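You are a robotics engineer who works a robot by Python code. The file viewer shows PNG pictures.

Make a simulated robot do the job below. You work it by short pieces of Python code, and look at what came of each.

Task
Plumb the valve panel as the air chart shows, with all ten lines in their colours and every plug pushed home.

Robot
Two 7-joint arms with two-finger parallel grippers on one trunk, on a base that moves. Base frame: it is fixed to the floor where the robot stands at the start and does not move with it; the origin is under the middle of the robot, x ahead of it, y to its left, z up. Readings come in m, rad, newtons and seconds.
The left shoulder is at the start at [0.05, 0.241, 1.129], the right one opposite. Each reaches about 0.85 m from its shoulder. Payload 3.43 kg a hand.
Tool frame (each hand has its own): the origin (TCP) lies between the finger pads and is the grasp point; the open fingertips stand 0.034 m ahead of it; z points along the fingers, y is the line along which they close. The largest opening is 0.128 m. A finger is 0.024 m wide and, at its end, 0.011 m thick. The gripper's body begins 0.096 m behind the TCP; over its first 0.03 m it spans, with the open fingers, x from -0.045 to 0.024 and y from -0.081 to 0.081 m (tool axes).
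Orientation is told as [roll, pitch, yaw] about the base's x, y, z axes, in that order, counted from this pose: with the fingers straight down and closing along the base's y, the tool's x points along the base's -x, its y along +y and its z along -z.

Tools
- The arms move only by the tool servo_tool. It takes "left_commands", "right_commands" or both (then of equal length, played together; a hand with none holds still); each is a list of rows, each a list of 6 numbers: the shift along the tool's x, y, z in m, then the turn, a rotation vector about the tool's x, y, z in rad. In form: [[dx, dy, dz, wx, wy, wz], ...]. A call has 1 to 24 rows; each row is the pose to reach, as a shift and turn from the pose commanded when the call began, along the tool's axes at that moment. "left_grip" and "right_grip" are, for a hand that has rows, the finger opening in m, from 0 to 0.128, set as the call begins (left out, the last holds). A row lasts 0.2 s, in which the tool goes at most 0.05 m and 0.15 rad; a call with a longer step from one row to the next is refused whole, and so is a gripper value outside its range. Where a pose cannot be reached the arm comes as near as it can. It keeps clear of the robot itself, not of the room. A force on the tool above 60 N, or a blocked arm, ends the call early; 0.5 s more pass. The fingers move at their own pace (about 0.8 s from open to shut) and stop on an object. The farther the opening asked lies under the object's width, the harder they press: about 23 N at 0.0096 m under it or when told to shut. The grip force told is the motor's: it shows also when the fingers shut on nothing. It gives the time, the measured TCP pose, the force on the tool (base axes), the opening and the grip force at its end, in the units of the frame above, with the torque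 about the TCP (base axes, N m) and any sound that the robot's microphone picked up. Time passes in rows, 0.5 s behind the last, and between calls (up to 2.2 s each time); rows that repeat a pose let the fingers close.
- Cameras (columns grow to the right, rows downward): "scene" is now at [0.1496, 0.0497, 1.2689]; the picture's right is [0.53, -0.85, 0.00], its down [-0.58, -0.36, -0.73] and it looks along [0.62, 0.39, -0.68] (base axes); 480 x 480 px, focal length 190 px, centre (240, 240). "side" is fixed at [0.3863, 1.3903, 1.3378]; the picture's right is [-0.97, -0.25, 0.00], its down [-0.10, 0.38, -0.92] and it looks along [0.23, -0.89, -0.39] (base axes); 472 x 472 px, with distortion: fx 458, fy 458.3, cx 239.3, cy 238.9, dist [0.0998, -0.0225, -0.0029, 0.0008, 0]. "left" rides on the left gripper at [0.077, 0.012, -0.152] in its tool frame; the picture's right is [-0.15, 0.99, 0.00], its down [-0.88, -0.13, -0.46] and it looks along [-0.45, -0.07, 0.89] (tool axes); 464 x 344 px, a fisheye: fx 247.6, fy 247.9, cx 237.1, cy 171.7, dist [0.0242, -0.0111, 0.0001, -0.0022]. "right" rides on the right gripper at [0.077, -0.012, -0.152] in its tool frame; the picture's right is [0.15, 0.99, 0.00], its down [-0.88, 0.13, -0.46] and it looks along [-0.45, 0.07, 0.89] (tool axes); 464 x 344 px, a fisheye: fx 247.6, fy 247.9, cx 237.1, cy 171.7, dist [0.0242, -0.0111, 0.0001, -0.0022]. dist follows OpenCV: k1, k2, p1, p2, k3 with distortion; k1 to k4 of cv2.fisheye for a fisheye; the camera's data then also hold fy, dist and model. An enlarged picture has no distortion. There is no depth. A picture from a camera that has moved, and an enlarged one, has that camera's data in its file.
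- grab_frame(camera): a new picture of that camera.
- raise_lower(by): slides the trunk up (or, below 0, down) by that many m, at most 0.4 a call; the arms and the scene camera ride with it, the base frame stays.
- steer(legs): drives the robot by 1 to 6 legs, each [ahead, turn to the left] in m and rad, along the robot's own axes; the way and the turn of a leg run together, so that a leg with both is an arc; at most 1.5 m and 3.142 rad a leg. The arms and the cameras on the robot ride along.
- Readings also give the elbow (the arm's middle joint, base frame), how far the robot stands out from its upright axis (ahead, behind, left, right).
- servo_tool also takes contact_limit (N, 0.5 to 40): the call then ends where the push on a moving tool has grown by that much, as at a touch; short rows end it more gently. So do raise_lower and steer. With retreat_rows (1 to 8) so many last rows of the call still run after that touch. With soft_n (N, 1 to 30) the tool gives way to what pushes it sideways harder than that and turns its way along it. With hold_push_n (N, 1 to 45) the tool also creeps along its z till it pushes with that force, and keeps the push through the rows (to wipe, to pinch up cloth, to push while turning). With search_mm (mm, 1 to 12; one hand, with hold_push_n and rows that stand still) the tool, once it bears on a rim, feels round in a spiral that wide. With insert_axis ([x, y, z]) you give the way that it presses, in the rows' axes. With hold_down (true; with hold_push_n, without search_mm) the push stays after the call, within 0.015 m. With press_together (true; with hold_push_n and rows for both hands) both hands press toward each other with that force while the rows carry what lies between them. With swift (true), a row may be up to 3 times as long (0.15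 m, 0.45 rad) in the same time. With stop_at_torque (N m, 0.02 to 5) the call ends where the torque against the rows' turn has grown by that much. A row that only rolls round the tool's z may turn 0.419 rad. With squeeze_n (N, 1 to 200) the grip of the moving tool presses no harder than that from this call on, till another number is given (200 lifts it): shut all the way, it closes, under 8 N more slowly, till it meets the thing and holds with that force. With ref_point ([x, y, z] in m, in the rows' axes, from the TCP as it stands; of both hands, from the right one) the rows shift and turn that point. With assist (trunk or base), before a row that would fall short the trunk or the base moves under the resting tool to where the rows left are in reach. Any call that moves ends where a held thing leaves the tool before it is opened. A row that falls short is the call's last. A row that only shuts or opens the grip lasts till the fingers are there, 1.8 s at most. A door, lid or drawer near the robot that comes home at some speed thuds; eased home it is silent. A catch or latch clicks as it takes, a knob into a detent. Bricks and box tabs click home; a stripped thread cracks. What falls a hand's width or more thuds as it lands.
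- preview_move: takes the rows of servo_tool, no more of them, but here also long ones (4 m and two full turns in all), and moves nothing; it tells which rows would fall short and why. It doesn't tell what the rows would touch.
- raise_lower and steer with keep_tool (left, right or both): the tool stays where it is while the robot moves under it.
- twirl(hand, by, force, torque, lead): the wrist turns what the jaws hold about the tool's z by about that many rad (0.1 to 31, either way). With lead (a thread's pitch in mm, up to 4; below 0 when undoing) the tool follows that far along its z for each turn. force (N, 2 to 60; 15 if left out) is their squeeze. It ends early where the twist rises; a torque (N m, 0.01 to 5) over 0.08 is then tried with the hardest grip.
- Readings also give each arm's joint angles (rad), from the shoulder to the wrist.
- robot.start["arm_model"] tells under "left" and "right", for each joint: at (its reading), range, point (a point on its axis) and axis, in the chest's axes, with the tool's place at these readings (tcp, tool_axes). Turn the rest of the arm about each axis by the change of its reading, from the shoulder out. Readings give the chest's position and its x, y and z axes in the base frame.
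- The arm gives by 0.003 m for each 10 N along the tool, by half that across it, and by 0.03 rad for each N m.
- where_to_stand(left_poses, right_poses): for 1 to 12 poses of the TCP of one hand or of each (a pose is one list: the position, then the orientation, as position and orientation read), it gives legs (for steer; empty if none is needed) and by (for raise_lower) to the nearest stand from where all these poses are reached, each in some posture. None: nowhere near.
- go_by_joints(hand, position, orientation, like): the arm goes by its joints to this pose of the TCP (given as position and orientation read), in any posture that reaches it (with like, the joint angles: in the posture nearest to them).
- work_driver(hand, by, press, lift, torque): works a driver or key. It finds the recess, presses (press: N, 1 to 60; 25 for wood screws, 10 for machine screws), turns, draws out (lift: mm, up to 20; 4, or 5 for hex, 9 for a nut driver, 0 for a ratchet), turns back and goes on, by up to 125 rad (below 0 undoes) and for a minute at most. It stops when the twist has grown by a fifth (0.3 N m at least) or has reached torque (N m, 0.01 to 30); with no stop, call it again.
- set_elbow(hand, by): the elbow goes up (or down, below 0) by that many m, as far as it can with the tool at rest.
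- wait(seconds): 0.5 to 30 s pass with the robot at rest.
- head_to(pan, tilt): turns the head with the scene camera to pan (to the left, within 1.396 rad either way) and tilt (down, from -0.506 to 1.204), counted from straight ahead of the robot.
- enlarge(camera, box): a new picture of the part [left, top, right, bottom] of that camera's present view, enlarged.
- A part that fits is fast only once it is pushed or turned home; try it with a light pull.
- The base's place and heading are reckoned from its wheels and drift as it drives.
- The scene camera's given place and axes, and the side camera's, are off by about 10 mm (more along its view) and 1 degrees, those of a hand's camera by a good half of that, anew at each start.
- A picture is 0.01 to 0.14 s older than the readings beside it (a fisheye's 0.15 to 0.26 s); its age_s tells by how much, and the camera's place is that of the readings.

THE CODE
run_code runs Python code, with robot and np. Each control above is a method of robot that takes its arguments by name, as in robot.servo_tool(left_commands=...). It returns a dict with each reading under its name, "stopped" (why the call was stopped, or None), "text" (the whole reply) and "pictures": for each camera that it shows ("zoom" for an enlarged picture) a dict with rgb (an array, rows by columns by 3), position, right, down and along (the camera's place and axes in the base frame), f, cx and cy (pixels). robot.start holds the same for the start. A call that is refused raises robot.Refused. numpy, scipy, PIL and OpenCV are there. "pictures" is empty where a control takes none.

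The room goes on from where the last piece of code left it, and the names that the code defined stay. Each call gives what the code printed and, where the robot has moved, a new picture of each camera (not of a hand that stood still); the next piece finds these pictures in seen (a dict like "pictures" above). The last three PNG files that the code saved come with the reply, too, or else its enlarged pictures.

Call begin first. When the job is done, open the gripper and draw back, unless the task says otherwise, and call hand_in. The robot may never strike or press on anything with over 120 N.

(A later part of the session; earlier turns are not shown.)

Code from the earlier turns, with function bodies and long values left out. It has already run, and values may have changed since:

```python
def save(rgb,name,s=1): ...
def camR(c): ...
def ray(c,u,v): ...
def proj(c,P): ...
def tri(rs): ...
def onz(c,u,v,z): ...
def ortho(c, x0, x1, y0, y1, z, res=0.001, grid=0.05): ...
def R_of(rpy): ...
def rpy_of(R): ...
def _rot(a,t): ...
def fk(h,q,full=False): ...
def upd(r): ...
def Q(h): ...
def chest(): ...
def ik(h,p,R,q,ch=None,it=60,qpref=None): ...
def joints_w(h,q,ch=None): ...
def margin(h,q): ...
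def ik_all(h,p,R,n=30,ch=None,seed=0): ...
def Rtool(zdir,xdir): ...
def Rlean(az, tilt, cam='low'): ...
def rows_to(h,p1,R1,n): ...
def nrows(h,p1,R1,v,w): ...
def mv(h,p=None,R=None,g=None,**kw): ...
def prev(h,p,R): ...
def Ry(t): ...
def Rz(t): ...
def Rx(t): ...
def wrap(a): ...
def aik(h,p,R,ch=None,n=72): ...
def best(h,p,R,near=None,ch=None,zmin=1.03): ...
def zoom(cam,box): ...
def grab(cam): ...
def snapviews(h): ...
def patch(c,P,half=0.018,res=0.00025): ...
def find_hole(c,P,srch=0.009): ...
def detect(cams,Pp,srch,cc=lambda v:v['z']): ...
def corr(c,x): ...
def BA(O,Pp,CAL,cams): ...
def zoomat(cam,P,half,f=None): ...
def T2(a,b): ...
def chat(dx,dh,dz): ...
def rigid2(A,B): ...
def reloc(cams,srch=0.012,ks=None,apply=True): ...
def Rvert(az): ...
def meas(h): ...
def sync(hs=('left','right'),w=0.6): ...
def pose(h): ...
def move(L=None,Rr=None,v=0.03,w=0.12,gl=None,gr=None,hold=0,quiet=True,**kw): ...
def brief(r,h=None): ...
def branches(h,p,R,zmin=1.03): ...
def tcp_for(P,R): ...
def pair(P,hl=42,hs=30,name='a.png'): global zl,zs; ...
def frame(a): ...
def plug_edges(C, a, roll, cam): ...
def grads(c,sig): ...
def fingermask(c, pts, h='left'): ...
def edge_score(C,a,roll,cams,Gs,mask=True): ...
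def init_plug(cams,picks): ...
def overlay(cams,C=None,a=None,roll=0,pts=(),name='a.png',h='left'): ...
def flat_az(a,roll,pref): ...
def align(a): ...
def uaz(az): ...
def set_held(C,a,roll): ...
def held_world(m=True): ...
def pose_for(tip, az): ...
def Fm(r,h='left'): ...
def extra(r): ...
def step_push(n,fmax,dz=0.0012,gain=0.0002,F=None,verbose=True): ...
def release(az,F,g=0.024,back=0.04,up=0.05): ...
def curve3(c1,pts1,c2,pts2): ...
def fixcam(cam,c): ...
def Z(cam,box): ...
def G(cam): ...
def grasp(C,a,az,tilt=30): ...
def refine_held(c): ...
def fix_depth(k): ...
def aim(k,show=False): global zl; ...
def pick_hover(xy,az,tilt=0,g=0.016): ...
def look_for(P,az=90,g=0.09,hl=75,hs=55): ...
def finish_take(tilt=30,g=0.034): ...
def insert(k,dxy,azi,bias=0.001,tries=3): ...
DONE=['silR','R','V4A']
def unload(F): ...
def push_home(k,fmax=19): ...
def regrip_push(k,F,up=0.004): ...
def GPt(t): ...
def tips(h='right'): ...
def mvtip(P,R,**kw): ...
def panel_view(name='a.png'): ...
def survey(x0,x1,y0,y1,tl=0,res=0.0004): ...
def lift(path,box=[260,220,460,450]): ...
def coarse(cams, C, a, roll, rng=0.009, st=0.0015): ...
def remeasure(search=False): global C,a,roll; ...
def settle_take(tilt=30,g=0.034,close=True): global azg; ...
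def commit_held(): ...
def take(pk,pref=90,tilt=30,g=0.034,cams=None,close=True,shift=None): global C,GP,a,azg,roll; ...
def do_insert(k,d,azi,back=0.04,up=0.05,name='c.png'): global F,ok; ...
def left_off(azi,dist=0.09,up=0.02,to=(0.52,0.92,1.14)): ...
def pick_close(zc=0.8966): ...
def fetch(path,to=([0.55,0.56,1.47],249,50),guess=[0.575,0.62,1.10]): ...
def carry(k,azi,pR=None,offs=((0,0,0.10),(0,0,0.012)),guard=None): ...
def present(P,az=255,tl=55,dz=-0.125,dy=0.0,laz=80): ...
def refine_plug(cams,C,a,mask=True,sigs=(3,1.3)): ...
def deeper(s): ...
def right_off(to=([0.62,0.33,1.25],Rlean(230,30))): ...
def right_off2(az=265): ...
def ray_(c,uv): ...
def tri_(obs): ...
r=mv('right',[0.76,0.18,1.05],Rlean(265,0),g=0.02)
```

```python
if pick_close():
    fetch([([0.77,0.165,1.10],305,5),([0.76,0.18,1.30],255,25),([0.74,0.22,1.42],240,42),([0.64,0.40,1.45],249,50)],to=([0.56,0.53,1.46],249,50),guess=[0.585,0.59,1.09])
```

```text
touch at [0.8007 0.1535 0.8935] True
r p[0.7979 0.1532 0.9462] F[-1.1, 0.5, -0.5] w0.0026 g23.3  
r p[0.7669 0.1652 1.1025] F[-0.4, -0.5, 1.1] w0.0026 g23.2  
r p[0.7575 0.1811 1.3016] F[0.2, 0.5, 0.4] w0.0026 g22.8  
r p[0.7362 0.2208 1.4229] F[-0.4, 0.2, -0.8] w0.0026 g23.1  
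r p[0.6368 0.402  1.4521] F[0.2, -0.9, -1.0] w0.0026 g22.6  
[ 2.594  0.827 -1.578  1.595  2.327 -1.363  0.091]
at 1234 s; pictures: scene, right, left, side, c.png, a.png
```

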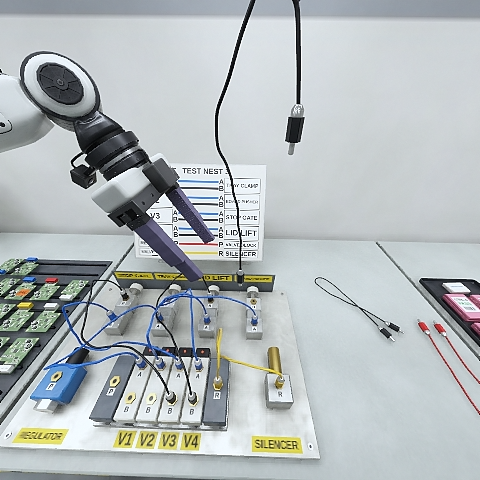

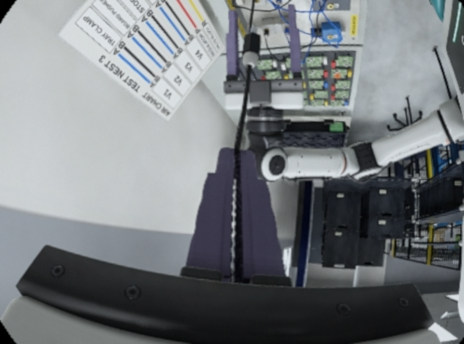

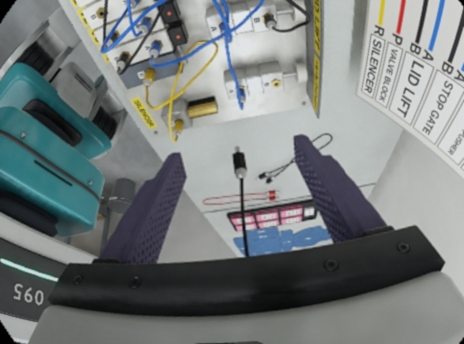

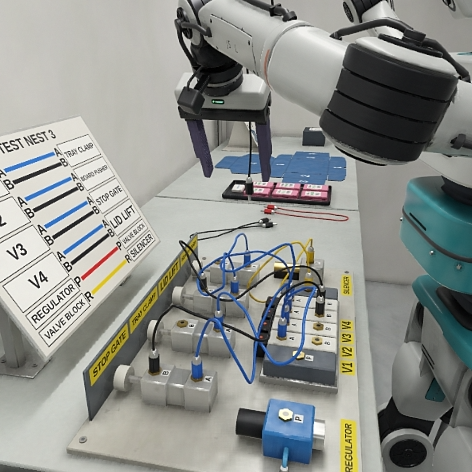

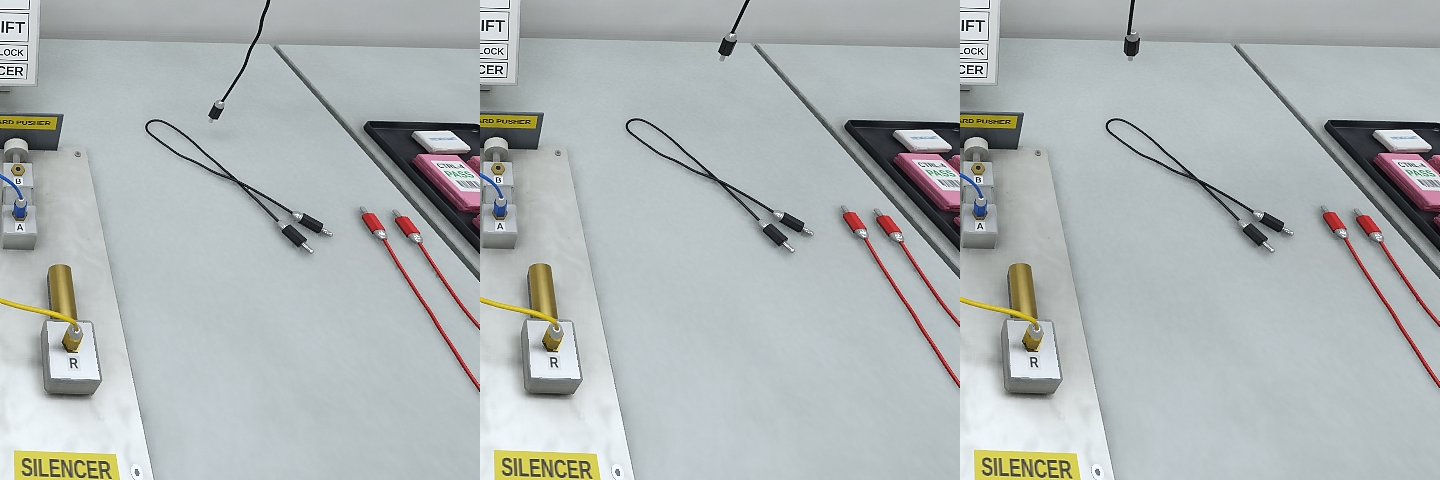

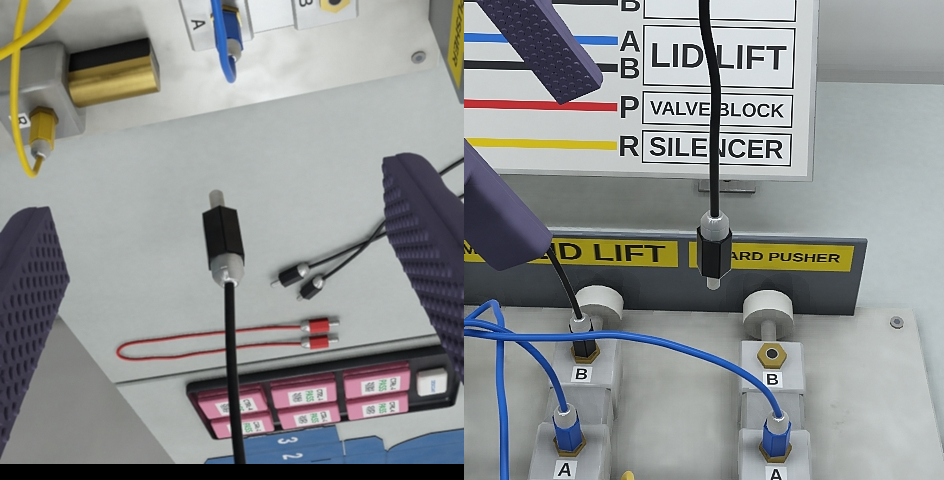

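```python
print(take((((215,192),(230,282)),((713,288),(714,213))),pref=90,tilt=30))
```

```text
L 0.0451 [0.5819 0.5864 1.0889] [-0.5 -0.6  1.3] [-0.0185 -0.0038 -0.9998] sc 10.8
right force [ 0.18  0.5  -0.32]
az 84
[0.581  0.5873 1.0891] [-0.9  0.9  0.2] [-0.0305 -0.0022 -0.9995] sc 9.6 az 83
grip 0.0127 23.8 [ 0.03  0.15 -0.06]
{'C': array([0.0006, 0.    , 0.0326]), 'a': array([ 0.5017, -0.0025,  0.865 ])}
in-hand [-0.1268  0.8056  0.4018]
right-plug [-0.0227 -0.0567  0.3706]
held [-0.0001  0.      0.0323] corner margin 3.4 mm
True
at 1241 s; pictures: scene, left, side, a.png, b.png
```

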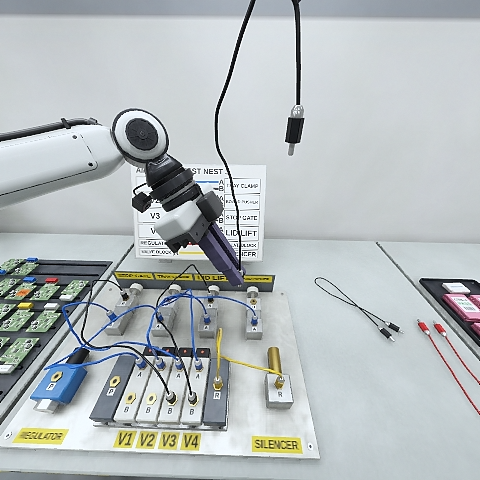

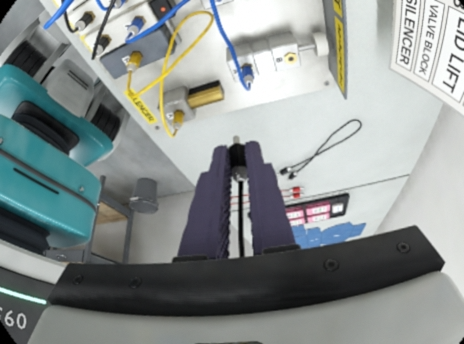

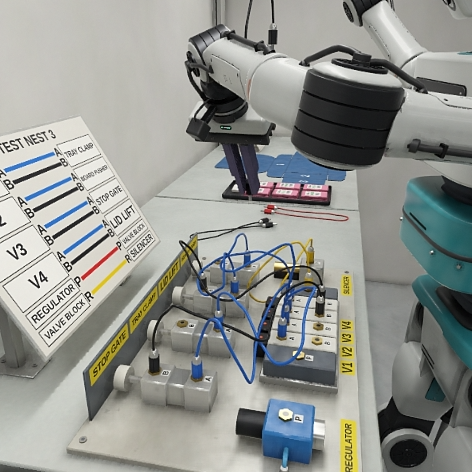

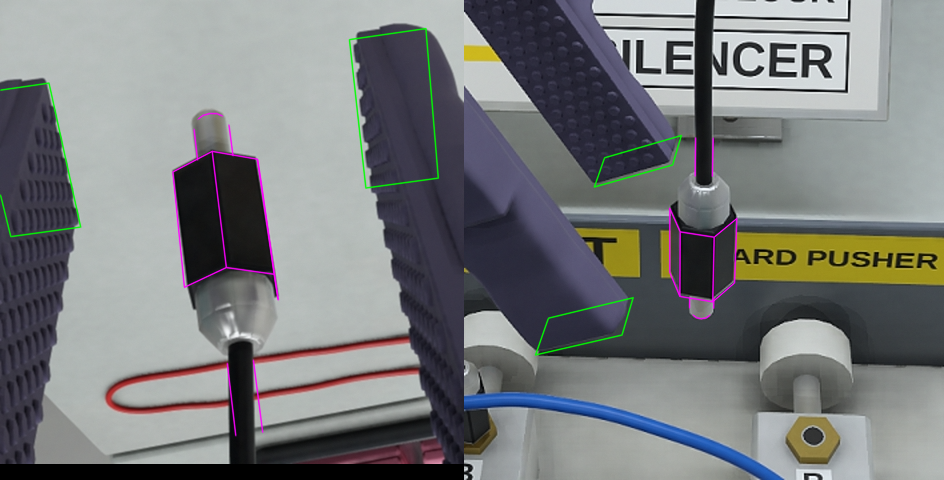

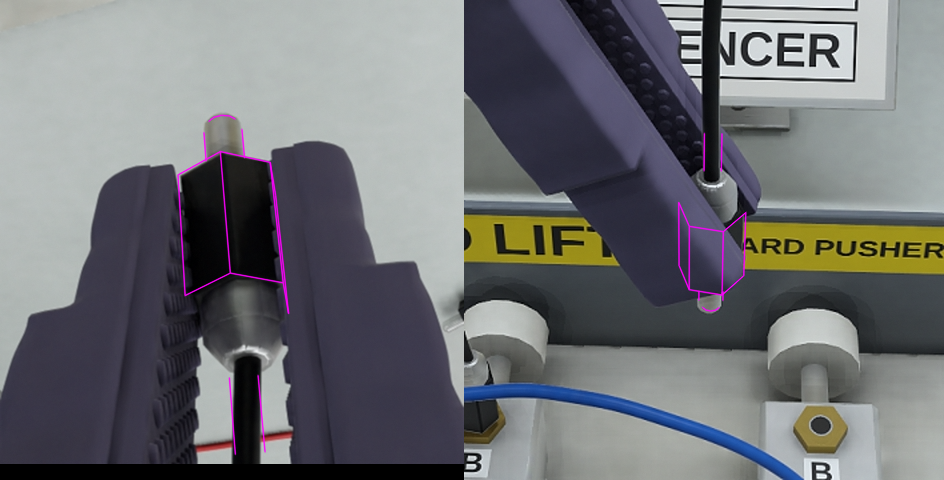

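```python
k='bpB'; azi=100
if carry(k,azi,([0.64,0.49,1.265],Rlean(255,50)),offs=((0,0,0.13),(0,0,0.012)),guard=4):
    d,okh=aim(k,True)
```

```text
l p[0.6498 0.5687 0.9756] F[-0.1, -0.2, -0.7] w0.0127 g22.7 | r p[0.6424 0.4917 1.2624] F[0.0, 0.0, -0.4] w0.0026 g22.6  ['left_mean force: [0.09, 0.08, 0.05]', 'right_mean force: [-0.26, 0.21, -0.17]']
aim bpB fit [ 0.5  0.1 -0.6] hole-map [-0.2 -1.2  0. ] hole-tip [  1.7   0.2 -11.4]
at 1250 s; pictures: scene, right, left, side, a.png
```

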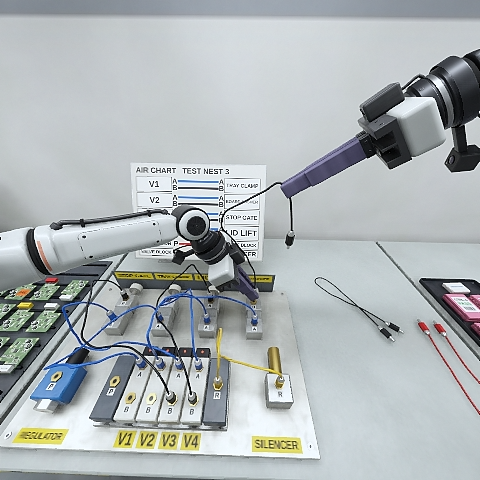

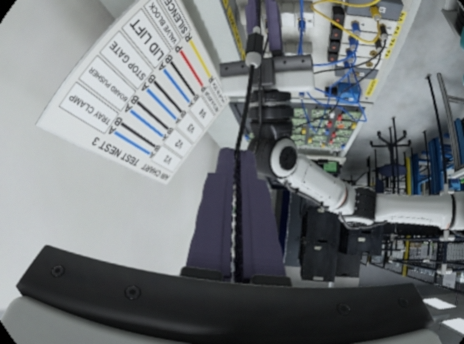

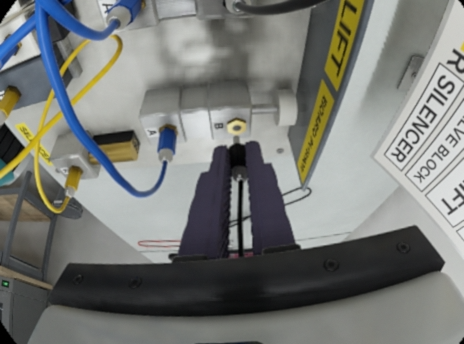

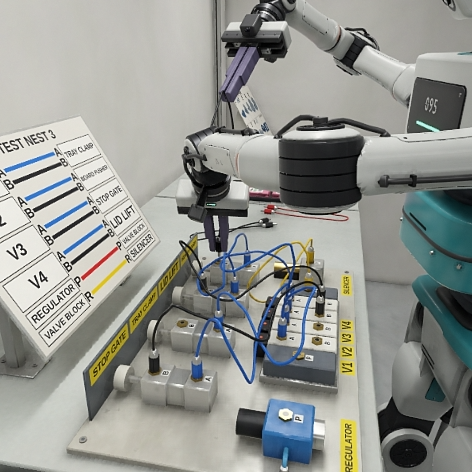

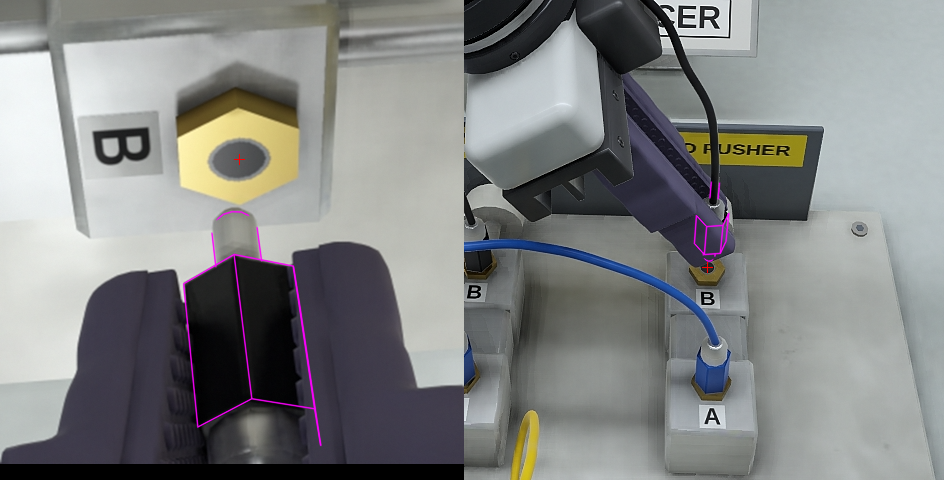

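```python
if do_insert(k,d,azi,back=0.035,up=0.06):
    print(present([0.545,0.55,1.24],az=255,tl=55,dz=-0.13,laz=105))
```

```text
-2.4:0,0,0 -2.5:0,0,0 -0.6:0,-1,0 1.4:0,-1,0 2.7:-1,1,2 2.8:-2,-2,3 3.8:-2,-1,4 5.4:-1,-2,3 5.9:-1,-1,4 6.5:-1,0,7 6.8:-1,-1,8 7.1:-2,-1,9 7.7:-2,1,11 8.6:-1,0,12 10.3:-1,0,10*['heard: snap'] 13.2:1,1,11 13.2:0,1,12 13.2:-2,1,16
snap True tip-port [  1.4  -2.6 -13.2]
release at [ 1.79 -2.36  2.37]
r p[0.5453 0.5522 1.2407] F[1.2, -0.7, 0.3] w0.0026 g23.4  
  err {'right': array([0.0003, 0.0022, 0.0007, 0.0084])}
True
at 1285 s; pictures: scene, right, left, side, c.png, a.png
```

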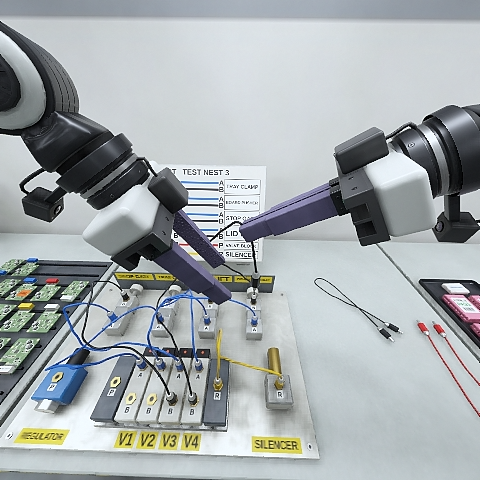

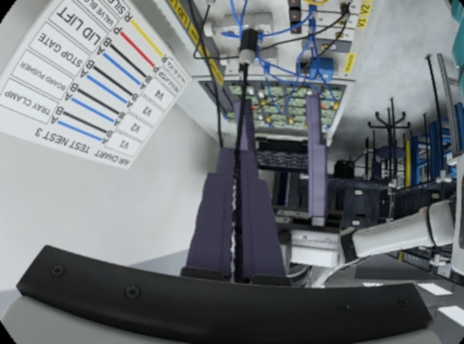

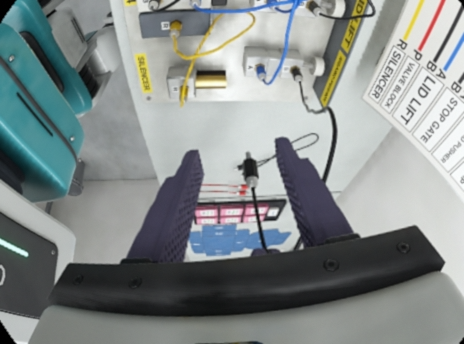

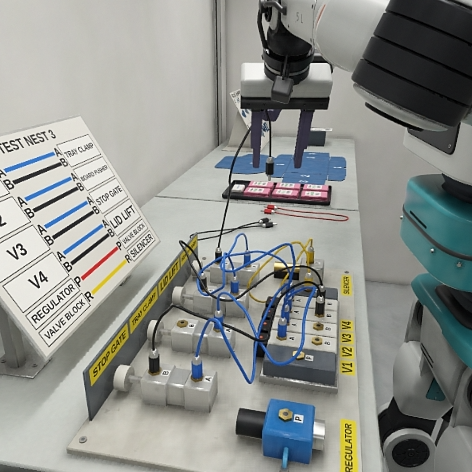

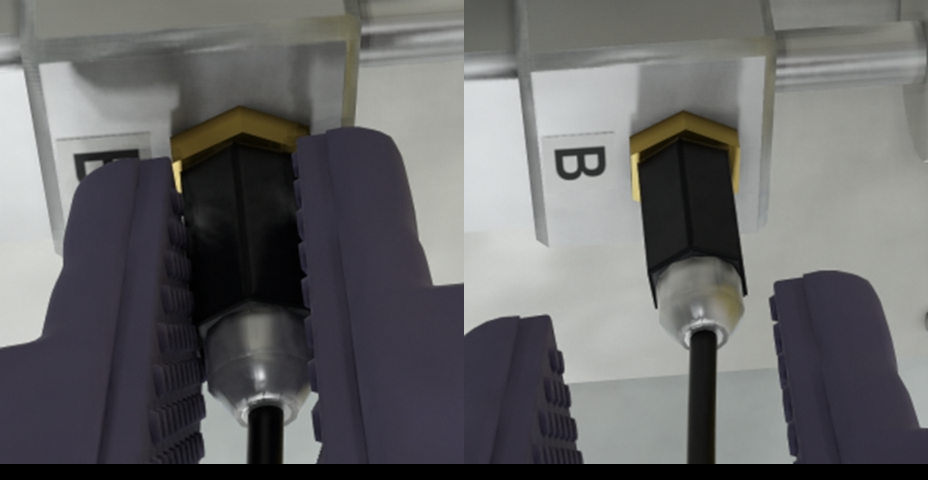

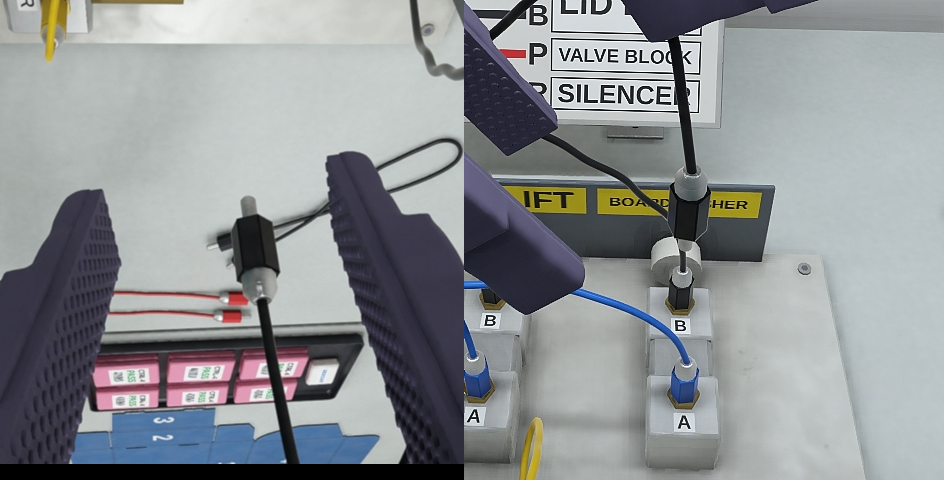

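```python
print(take((((247,198),(262,300)),((685,251),(691,169))),pref=100,tilt=35))
```

```text
L 0.0458 [0.5512 0.5583 1.1224] [0.4 0.  0.9] [-0.0012 -0.0469 -0.9989] sc 10.3
right force [ 0.07 -0.07 -0.65]
az 83
[0.5535 0.5561 1.1233] [ 2.3 -2.2  0.9] [ 0.0011 -0.054  -0.9985] sc 9.2 az 80
[0.5536 0.5564 1.1236] [0.1 0.3 0.3] [ 0.0065 -0.0475 -0.9989] sc 9.0 az 81
grip 0.0126 22.8 [-0.21  0.21  0.23]
{'C': array([0.0023, 0.    , 0.0315]), 'a': array([0.5721, 0.0082, 0.8201])}
in-hand [0.0663 1.1446 0.1233]
right-plug [-0.0079 -0.004   0.1168]
held [0.0007 0.     0.0309] corner margin 2.0 mm
True
at 1293 s; pictures: scene, left, side, a.png, b.png
```

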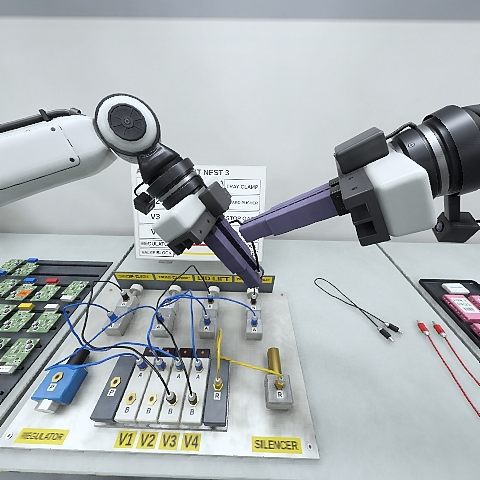

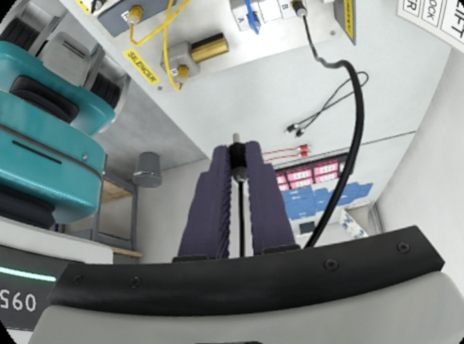

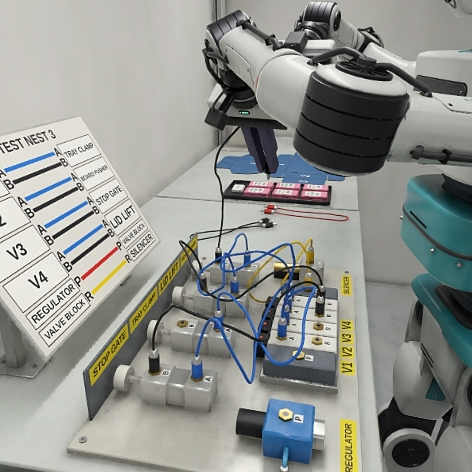

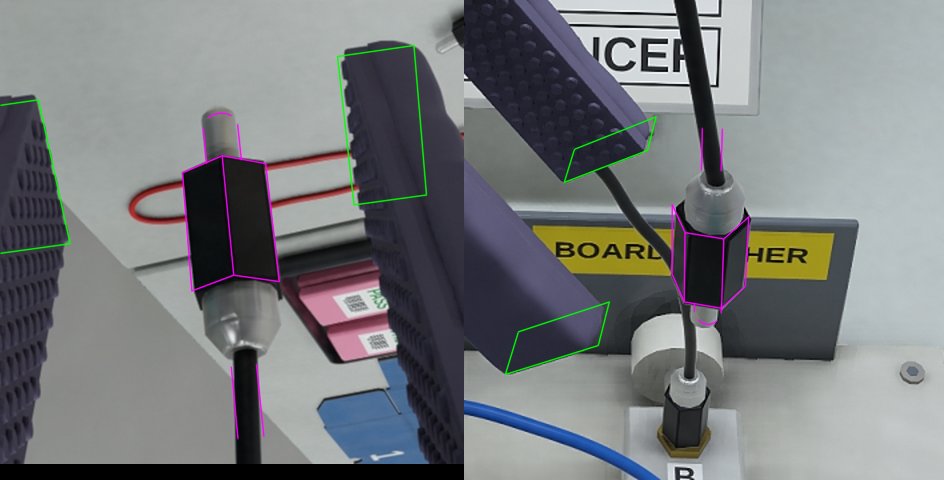

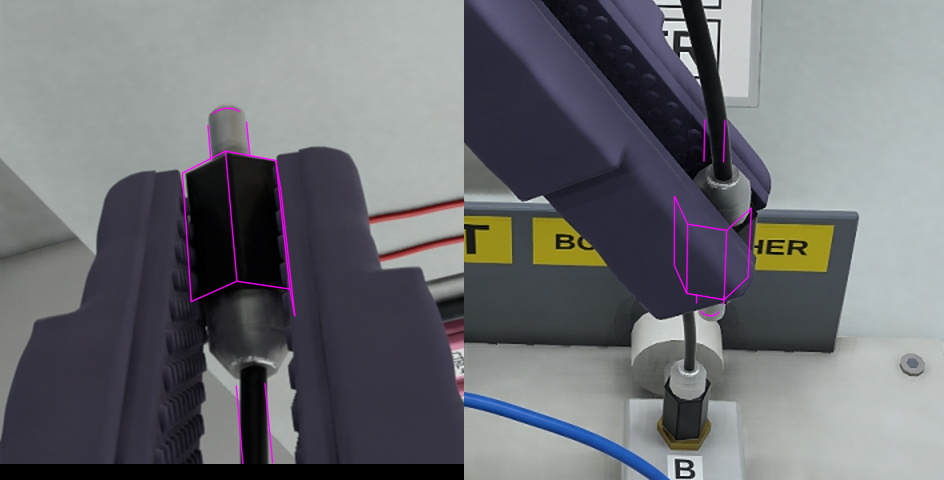

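```python
okr=right_off2(262); print(okr)
k='V2B'; azi=82
if okr and carry(k,azi,None,offs=((0.05,-0.06,0.17),(-0.03,0,0.14),(-0.03,0,0.025),(0,0,0.012)),guard=4):
    d,okh=aim(k,True)
```

```text
True
l p[0.4265 0.7576 0.9747] F[0.1, 0.3, -0.2] w0.0126 g22.9 | r p[0.6195 0.3294 1.2505] F[-0.1, 0.0, 0.3] w0.0448 g0.1  ['left_mean force: [0.38, -0.15, -0.18]', 'right_mean force: [-0.39, -0.52, -0.2]']
aim V2B fit [ 0.9 -0.3 -0.7] hole-map [ 1.2 -1.5  0. ] hole-tip [  0.9  -2.4 -13. ]
at 1320 s; pictures: scene, right, left, side, a.png
```

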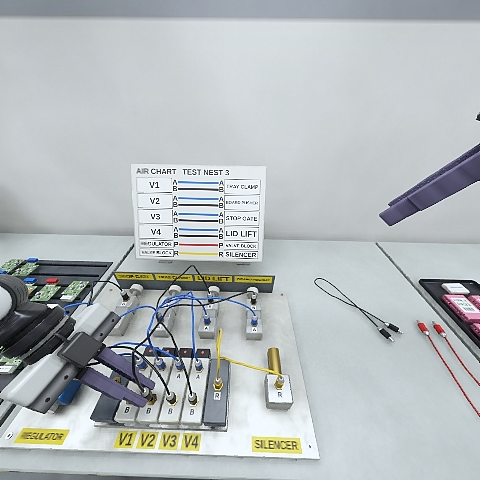

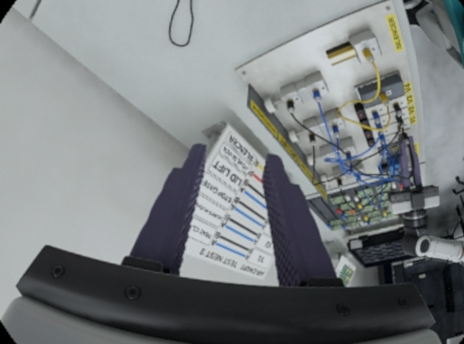

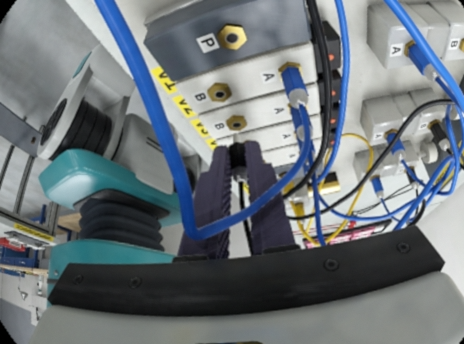

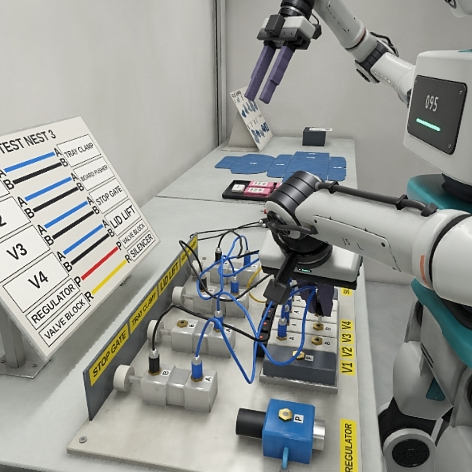

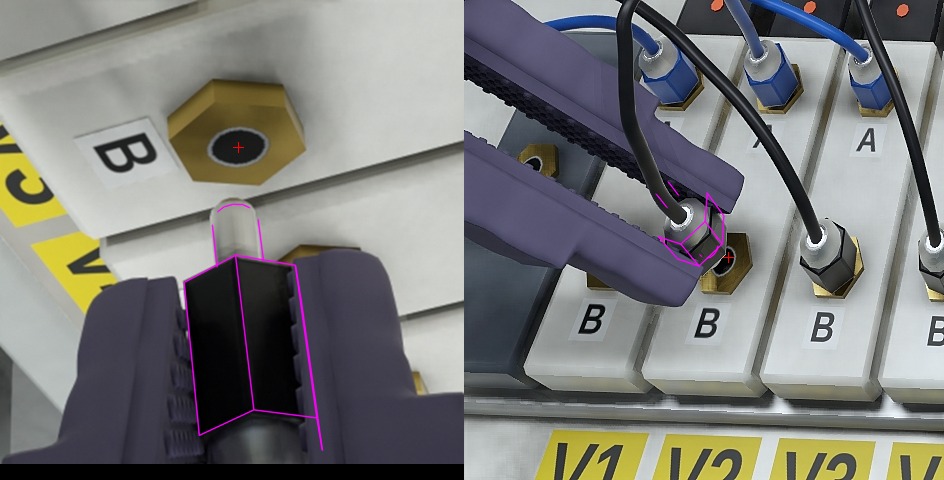

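```python
if do_insert(k,d,azi,back=0.03,up=0.07):
    left_off(azi,dist=0.04,up=0.07,to=(0.50,0.94,1.17)); panel_view()
print(DONE)
```

```text
-1.8:1,1,0 0.6:1,1,3 1.2:0,0,4 2.1:0,0,4 3.5:0,1,4 3.8:0,1,6 6.5:-1,2,8 6.2:0,2,11 7.0:0,0,13 9.0:2,0,10*['heard: snap'] 9.7:1,0,10 9.7:1,1,14 9.8:-1,1,16
snap True tip-port [ 0.4  1.1 -9.8]
release at [ 1.12 -3.29  1.52]
['silR', 'R', 'V4A', 'lidA', 'V4B', 'lidB', 'V3A', 'stopA', 'bpA', 'V2A', 'trayA', 'V1A', 'V3B', 'stopB', 'bpB', 'V2B']
at 1346 s; pictures: scene, left, side, c.png, a.png
```

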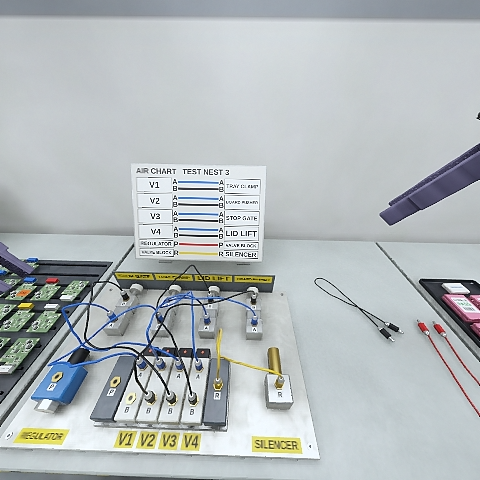

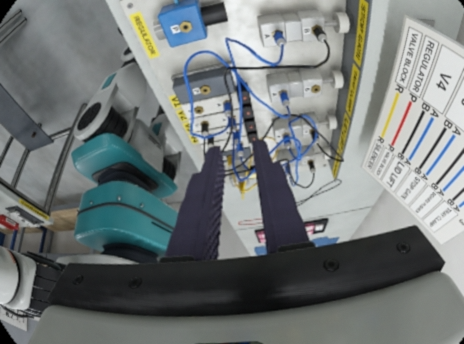

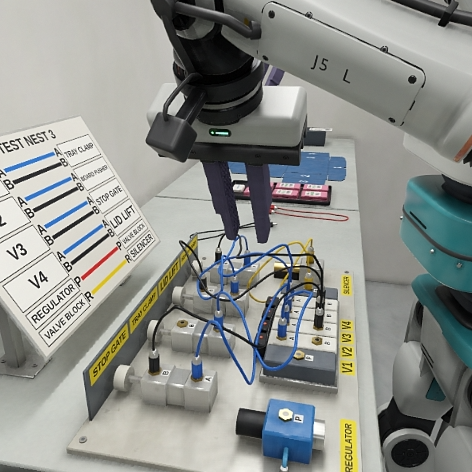

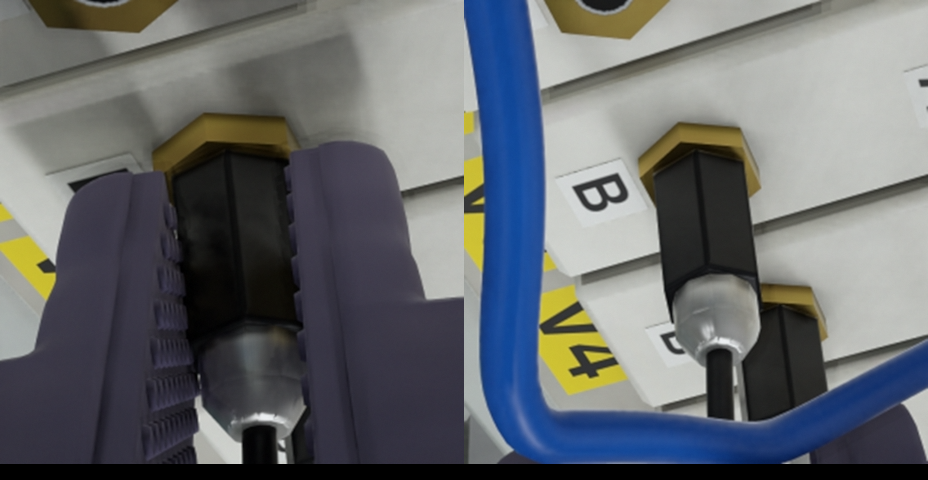

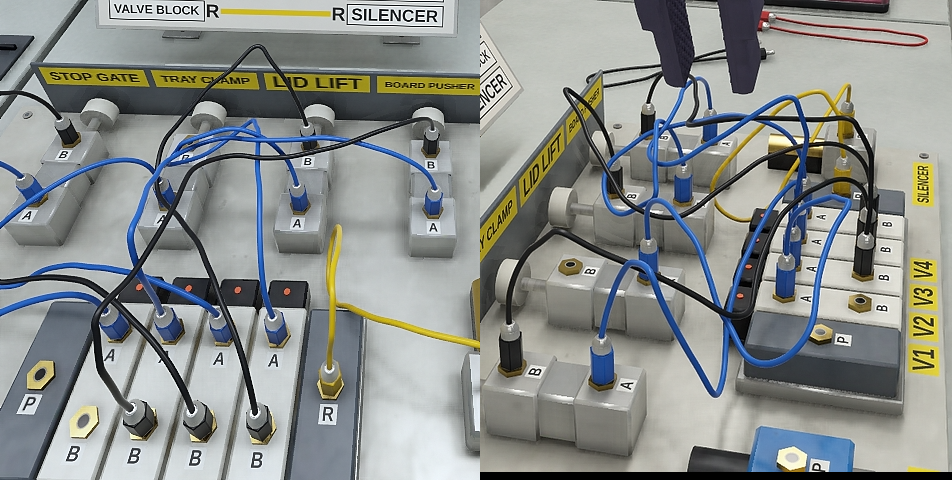

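```python
sync(); survey(0.58,0.88,0.10,0.36,tl=0,res=0.0004)
```

```text
at 1349 s; pictures: scene, right, side, a.png
```

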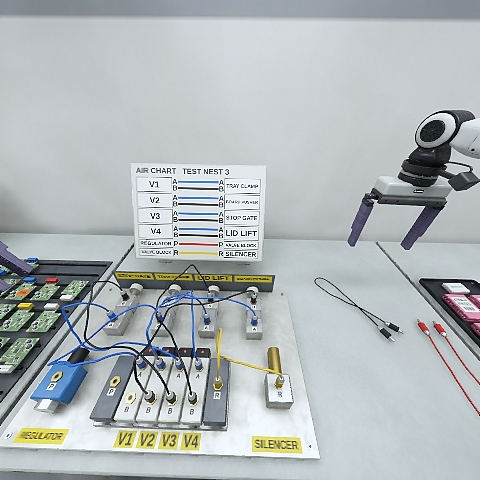

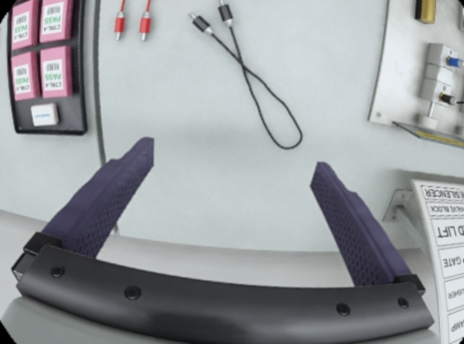

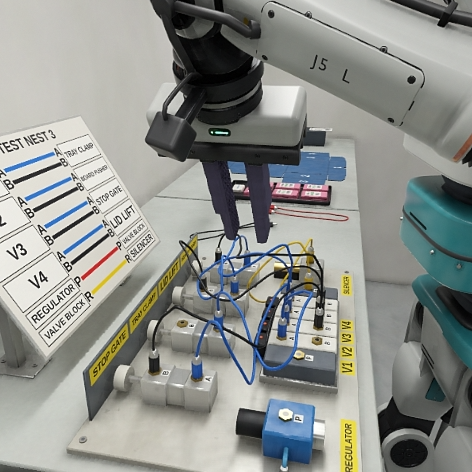

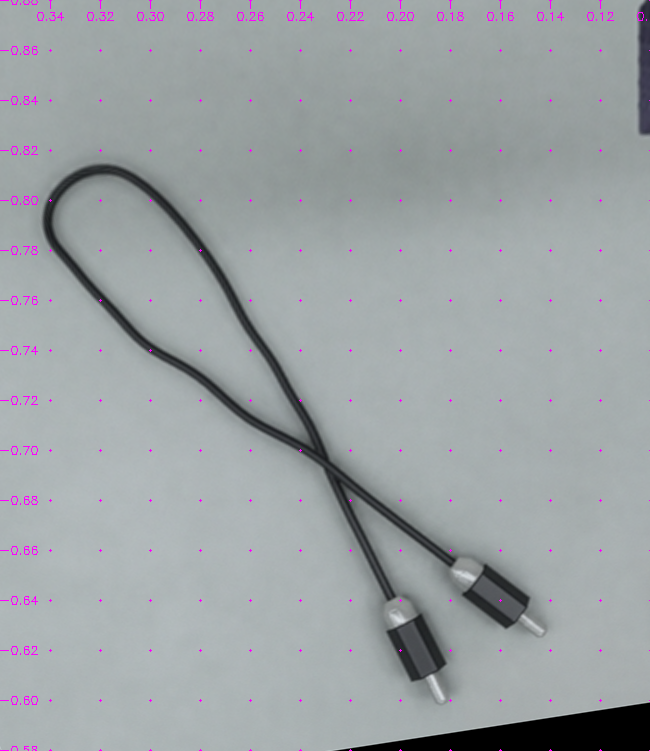

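```python
z=pick_hover((0.7150,0.2675),234,g=0.013)
```

```text
[ 1.738  1.054 -2.096  1.508  1.682 -1.197 -0.279]
at 1352 s; pictures: scene, right, side, a.png
```

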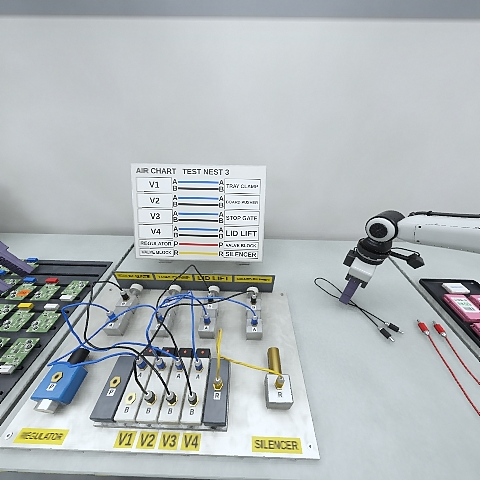

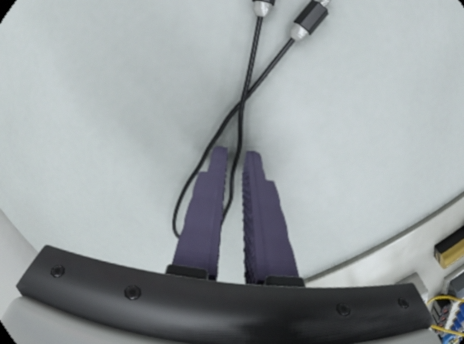

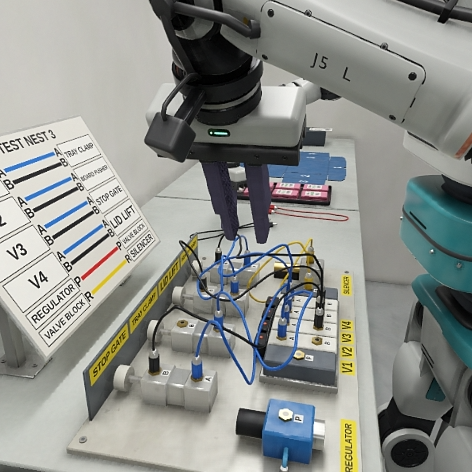

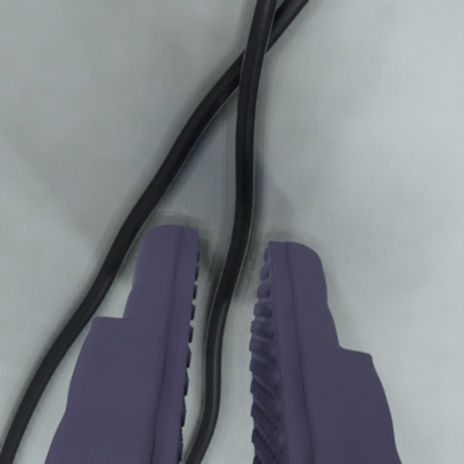

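```python
p,R=pose('right'); mv('right',p+R[:,1]*0.002,R,hold=2)
if pick_close():
    fetch([([0.70,0.26,1.10],238,10),([0.68,0.28,1.28],245,30),([0.65,0.38,1.43],249,50)],to=([0.56,0.58,1.45],249,50),guess=[0.585,0.64,1.10])
```

```text
touch at [0.7139 0.2695 0.8952] True
r p[0.7143 0.2707 0.9465] F[0.7, -0.1, -0.1] w0.0031 g23.2  
r p[0.7011 0.2606 1.0994] F[-0.4, -0.2, 0.8] w0.0031 g23.3  
r p[0.6794 0.2764 1.2822] F[0.0, 0.1, 0.2] w0.0031 g22.8  
r p[0.6499 0.3789 1.4324] F[-0.3, -0.3, 0.1] w0.0031 g23.1  
[ 2.52   0.74  -1.527  1.62   2.25  -1.285  0.182]
at 1381 s; pictures: scene, right, left, side, c.png, a.png
```

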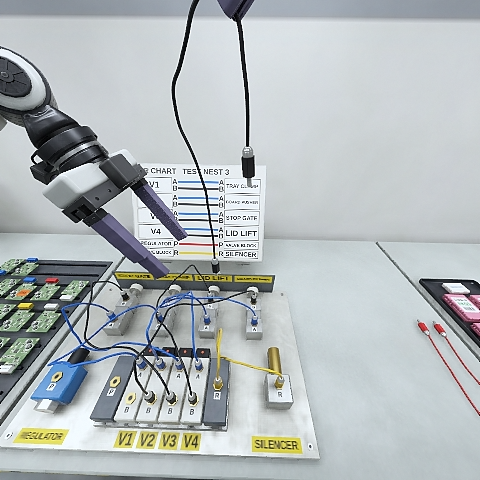

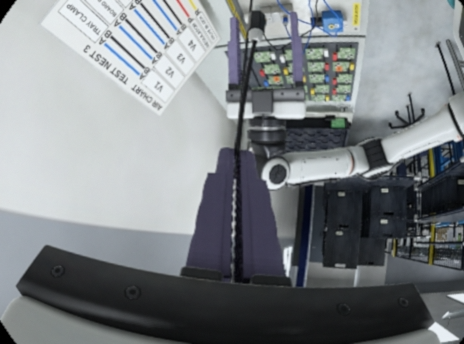

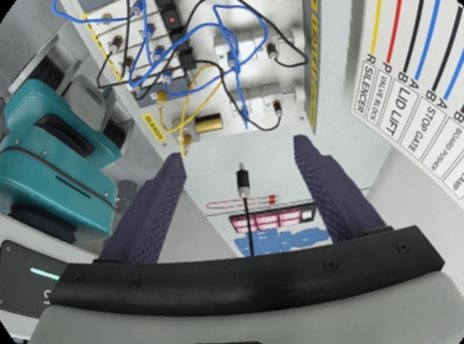

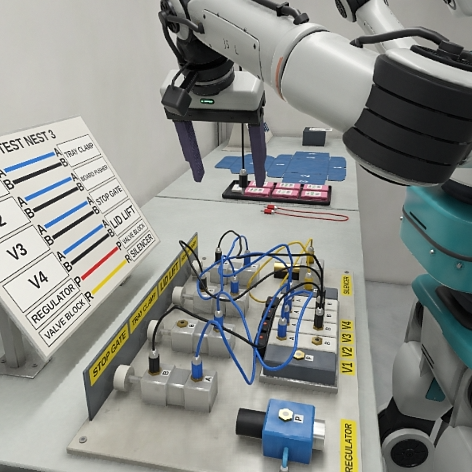

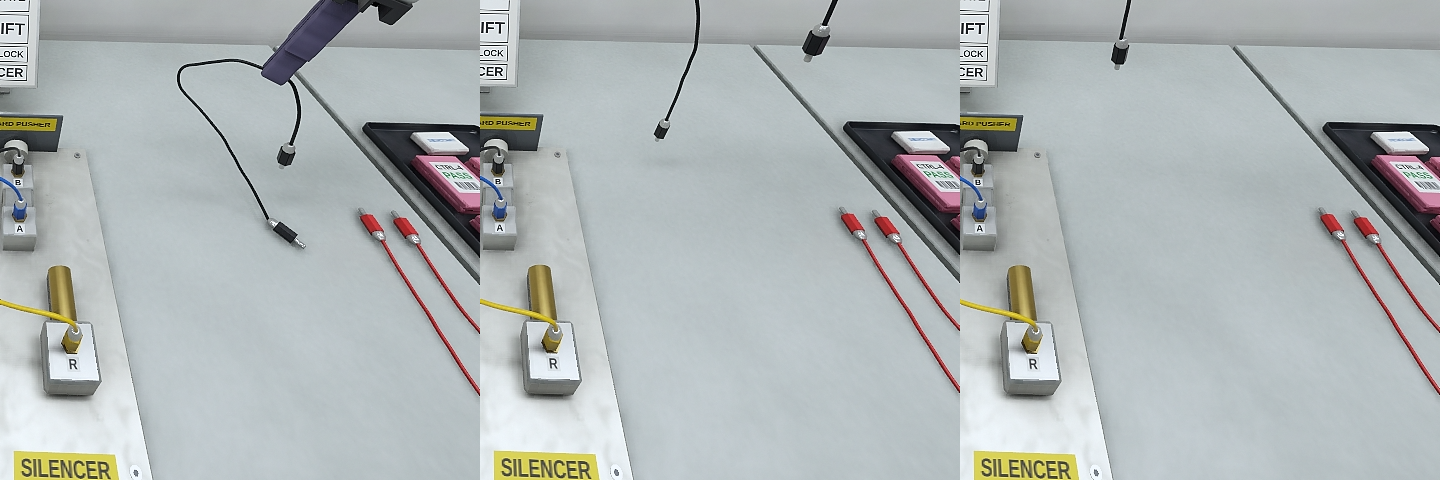

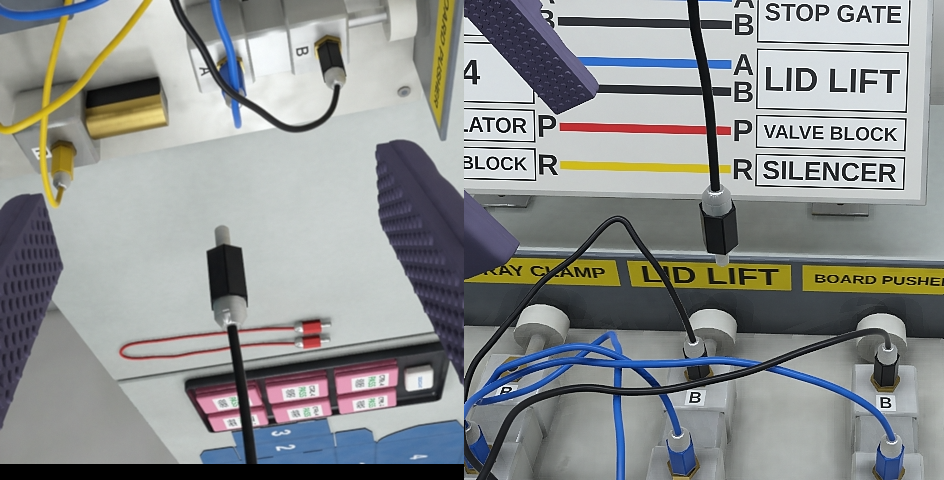

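```python
print(take((((222,228),(232,325)),((723,265),(716,188))),pref=95,tilt=30))
```

```text
L 0.0449 [0.5818 0.6336 1.1158] [-0.1 -0.1  1.5] [-0.0171 -0.0108 -0.9998] sc 11.6
right force [ 0.43 -0.2  -0.39]
az 86
[0.5812 0.6341 1.116 ] [-0.6  0.6  0.2] [-0.01    0.0034 -0.9999] sc 10.8 az 85
grip 0.0127 23.3 [-0.07  0.31 -0.2 ]
{'C': array([0.0025, 0.    , 0.0314]), 'a': array([0.5008, 0.0019, 0.8656])}
in-hand [0.3065 0.5456 0.2461]
right-plug [-0.0227 -0.0576  0.3358]
held [0.002  0.     0.0312] corner margin 3.6 mm
True
at 1388 s; pictures: scene, left, side, a.png, b.png
```

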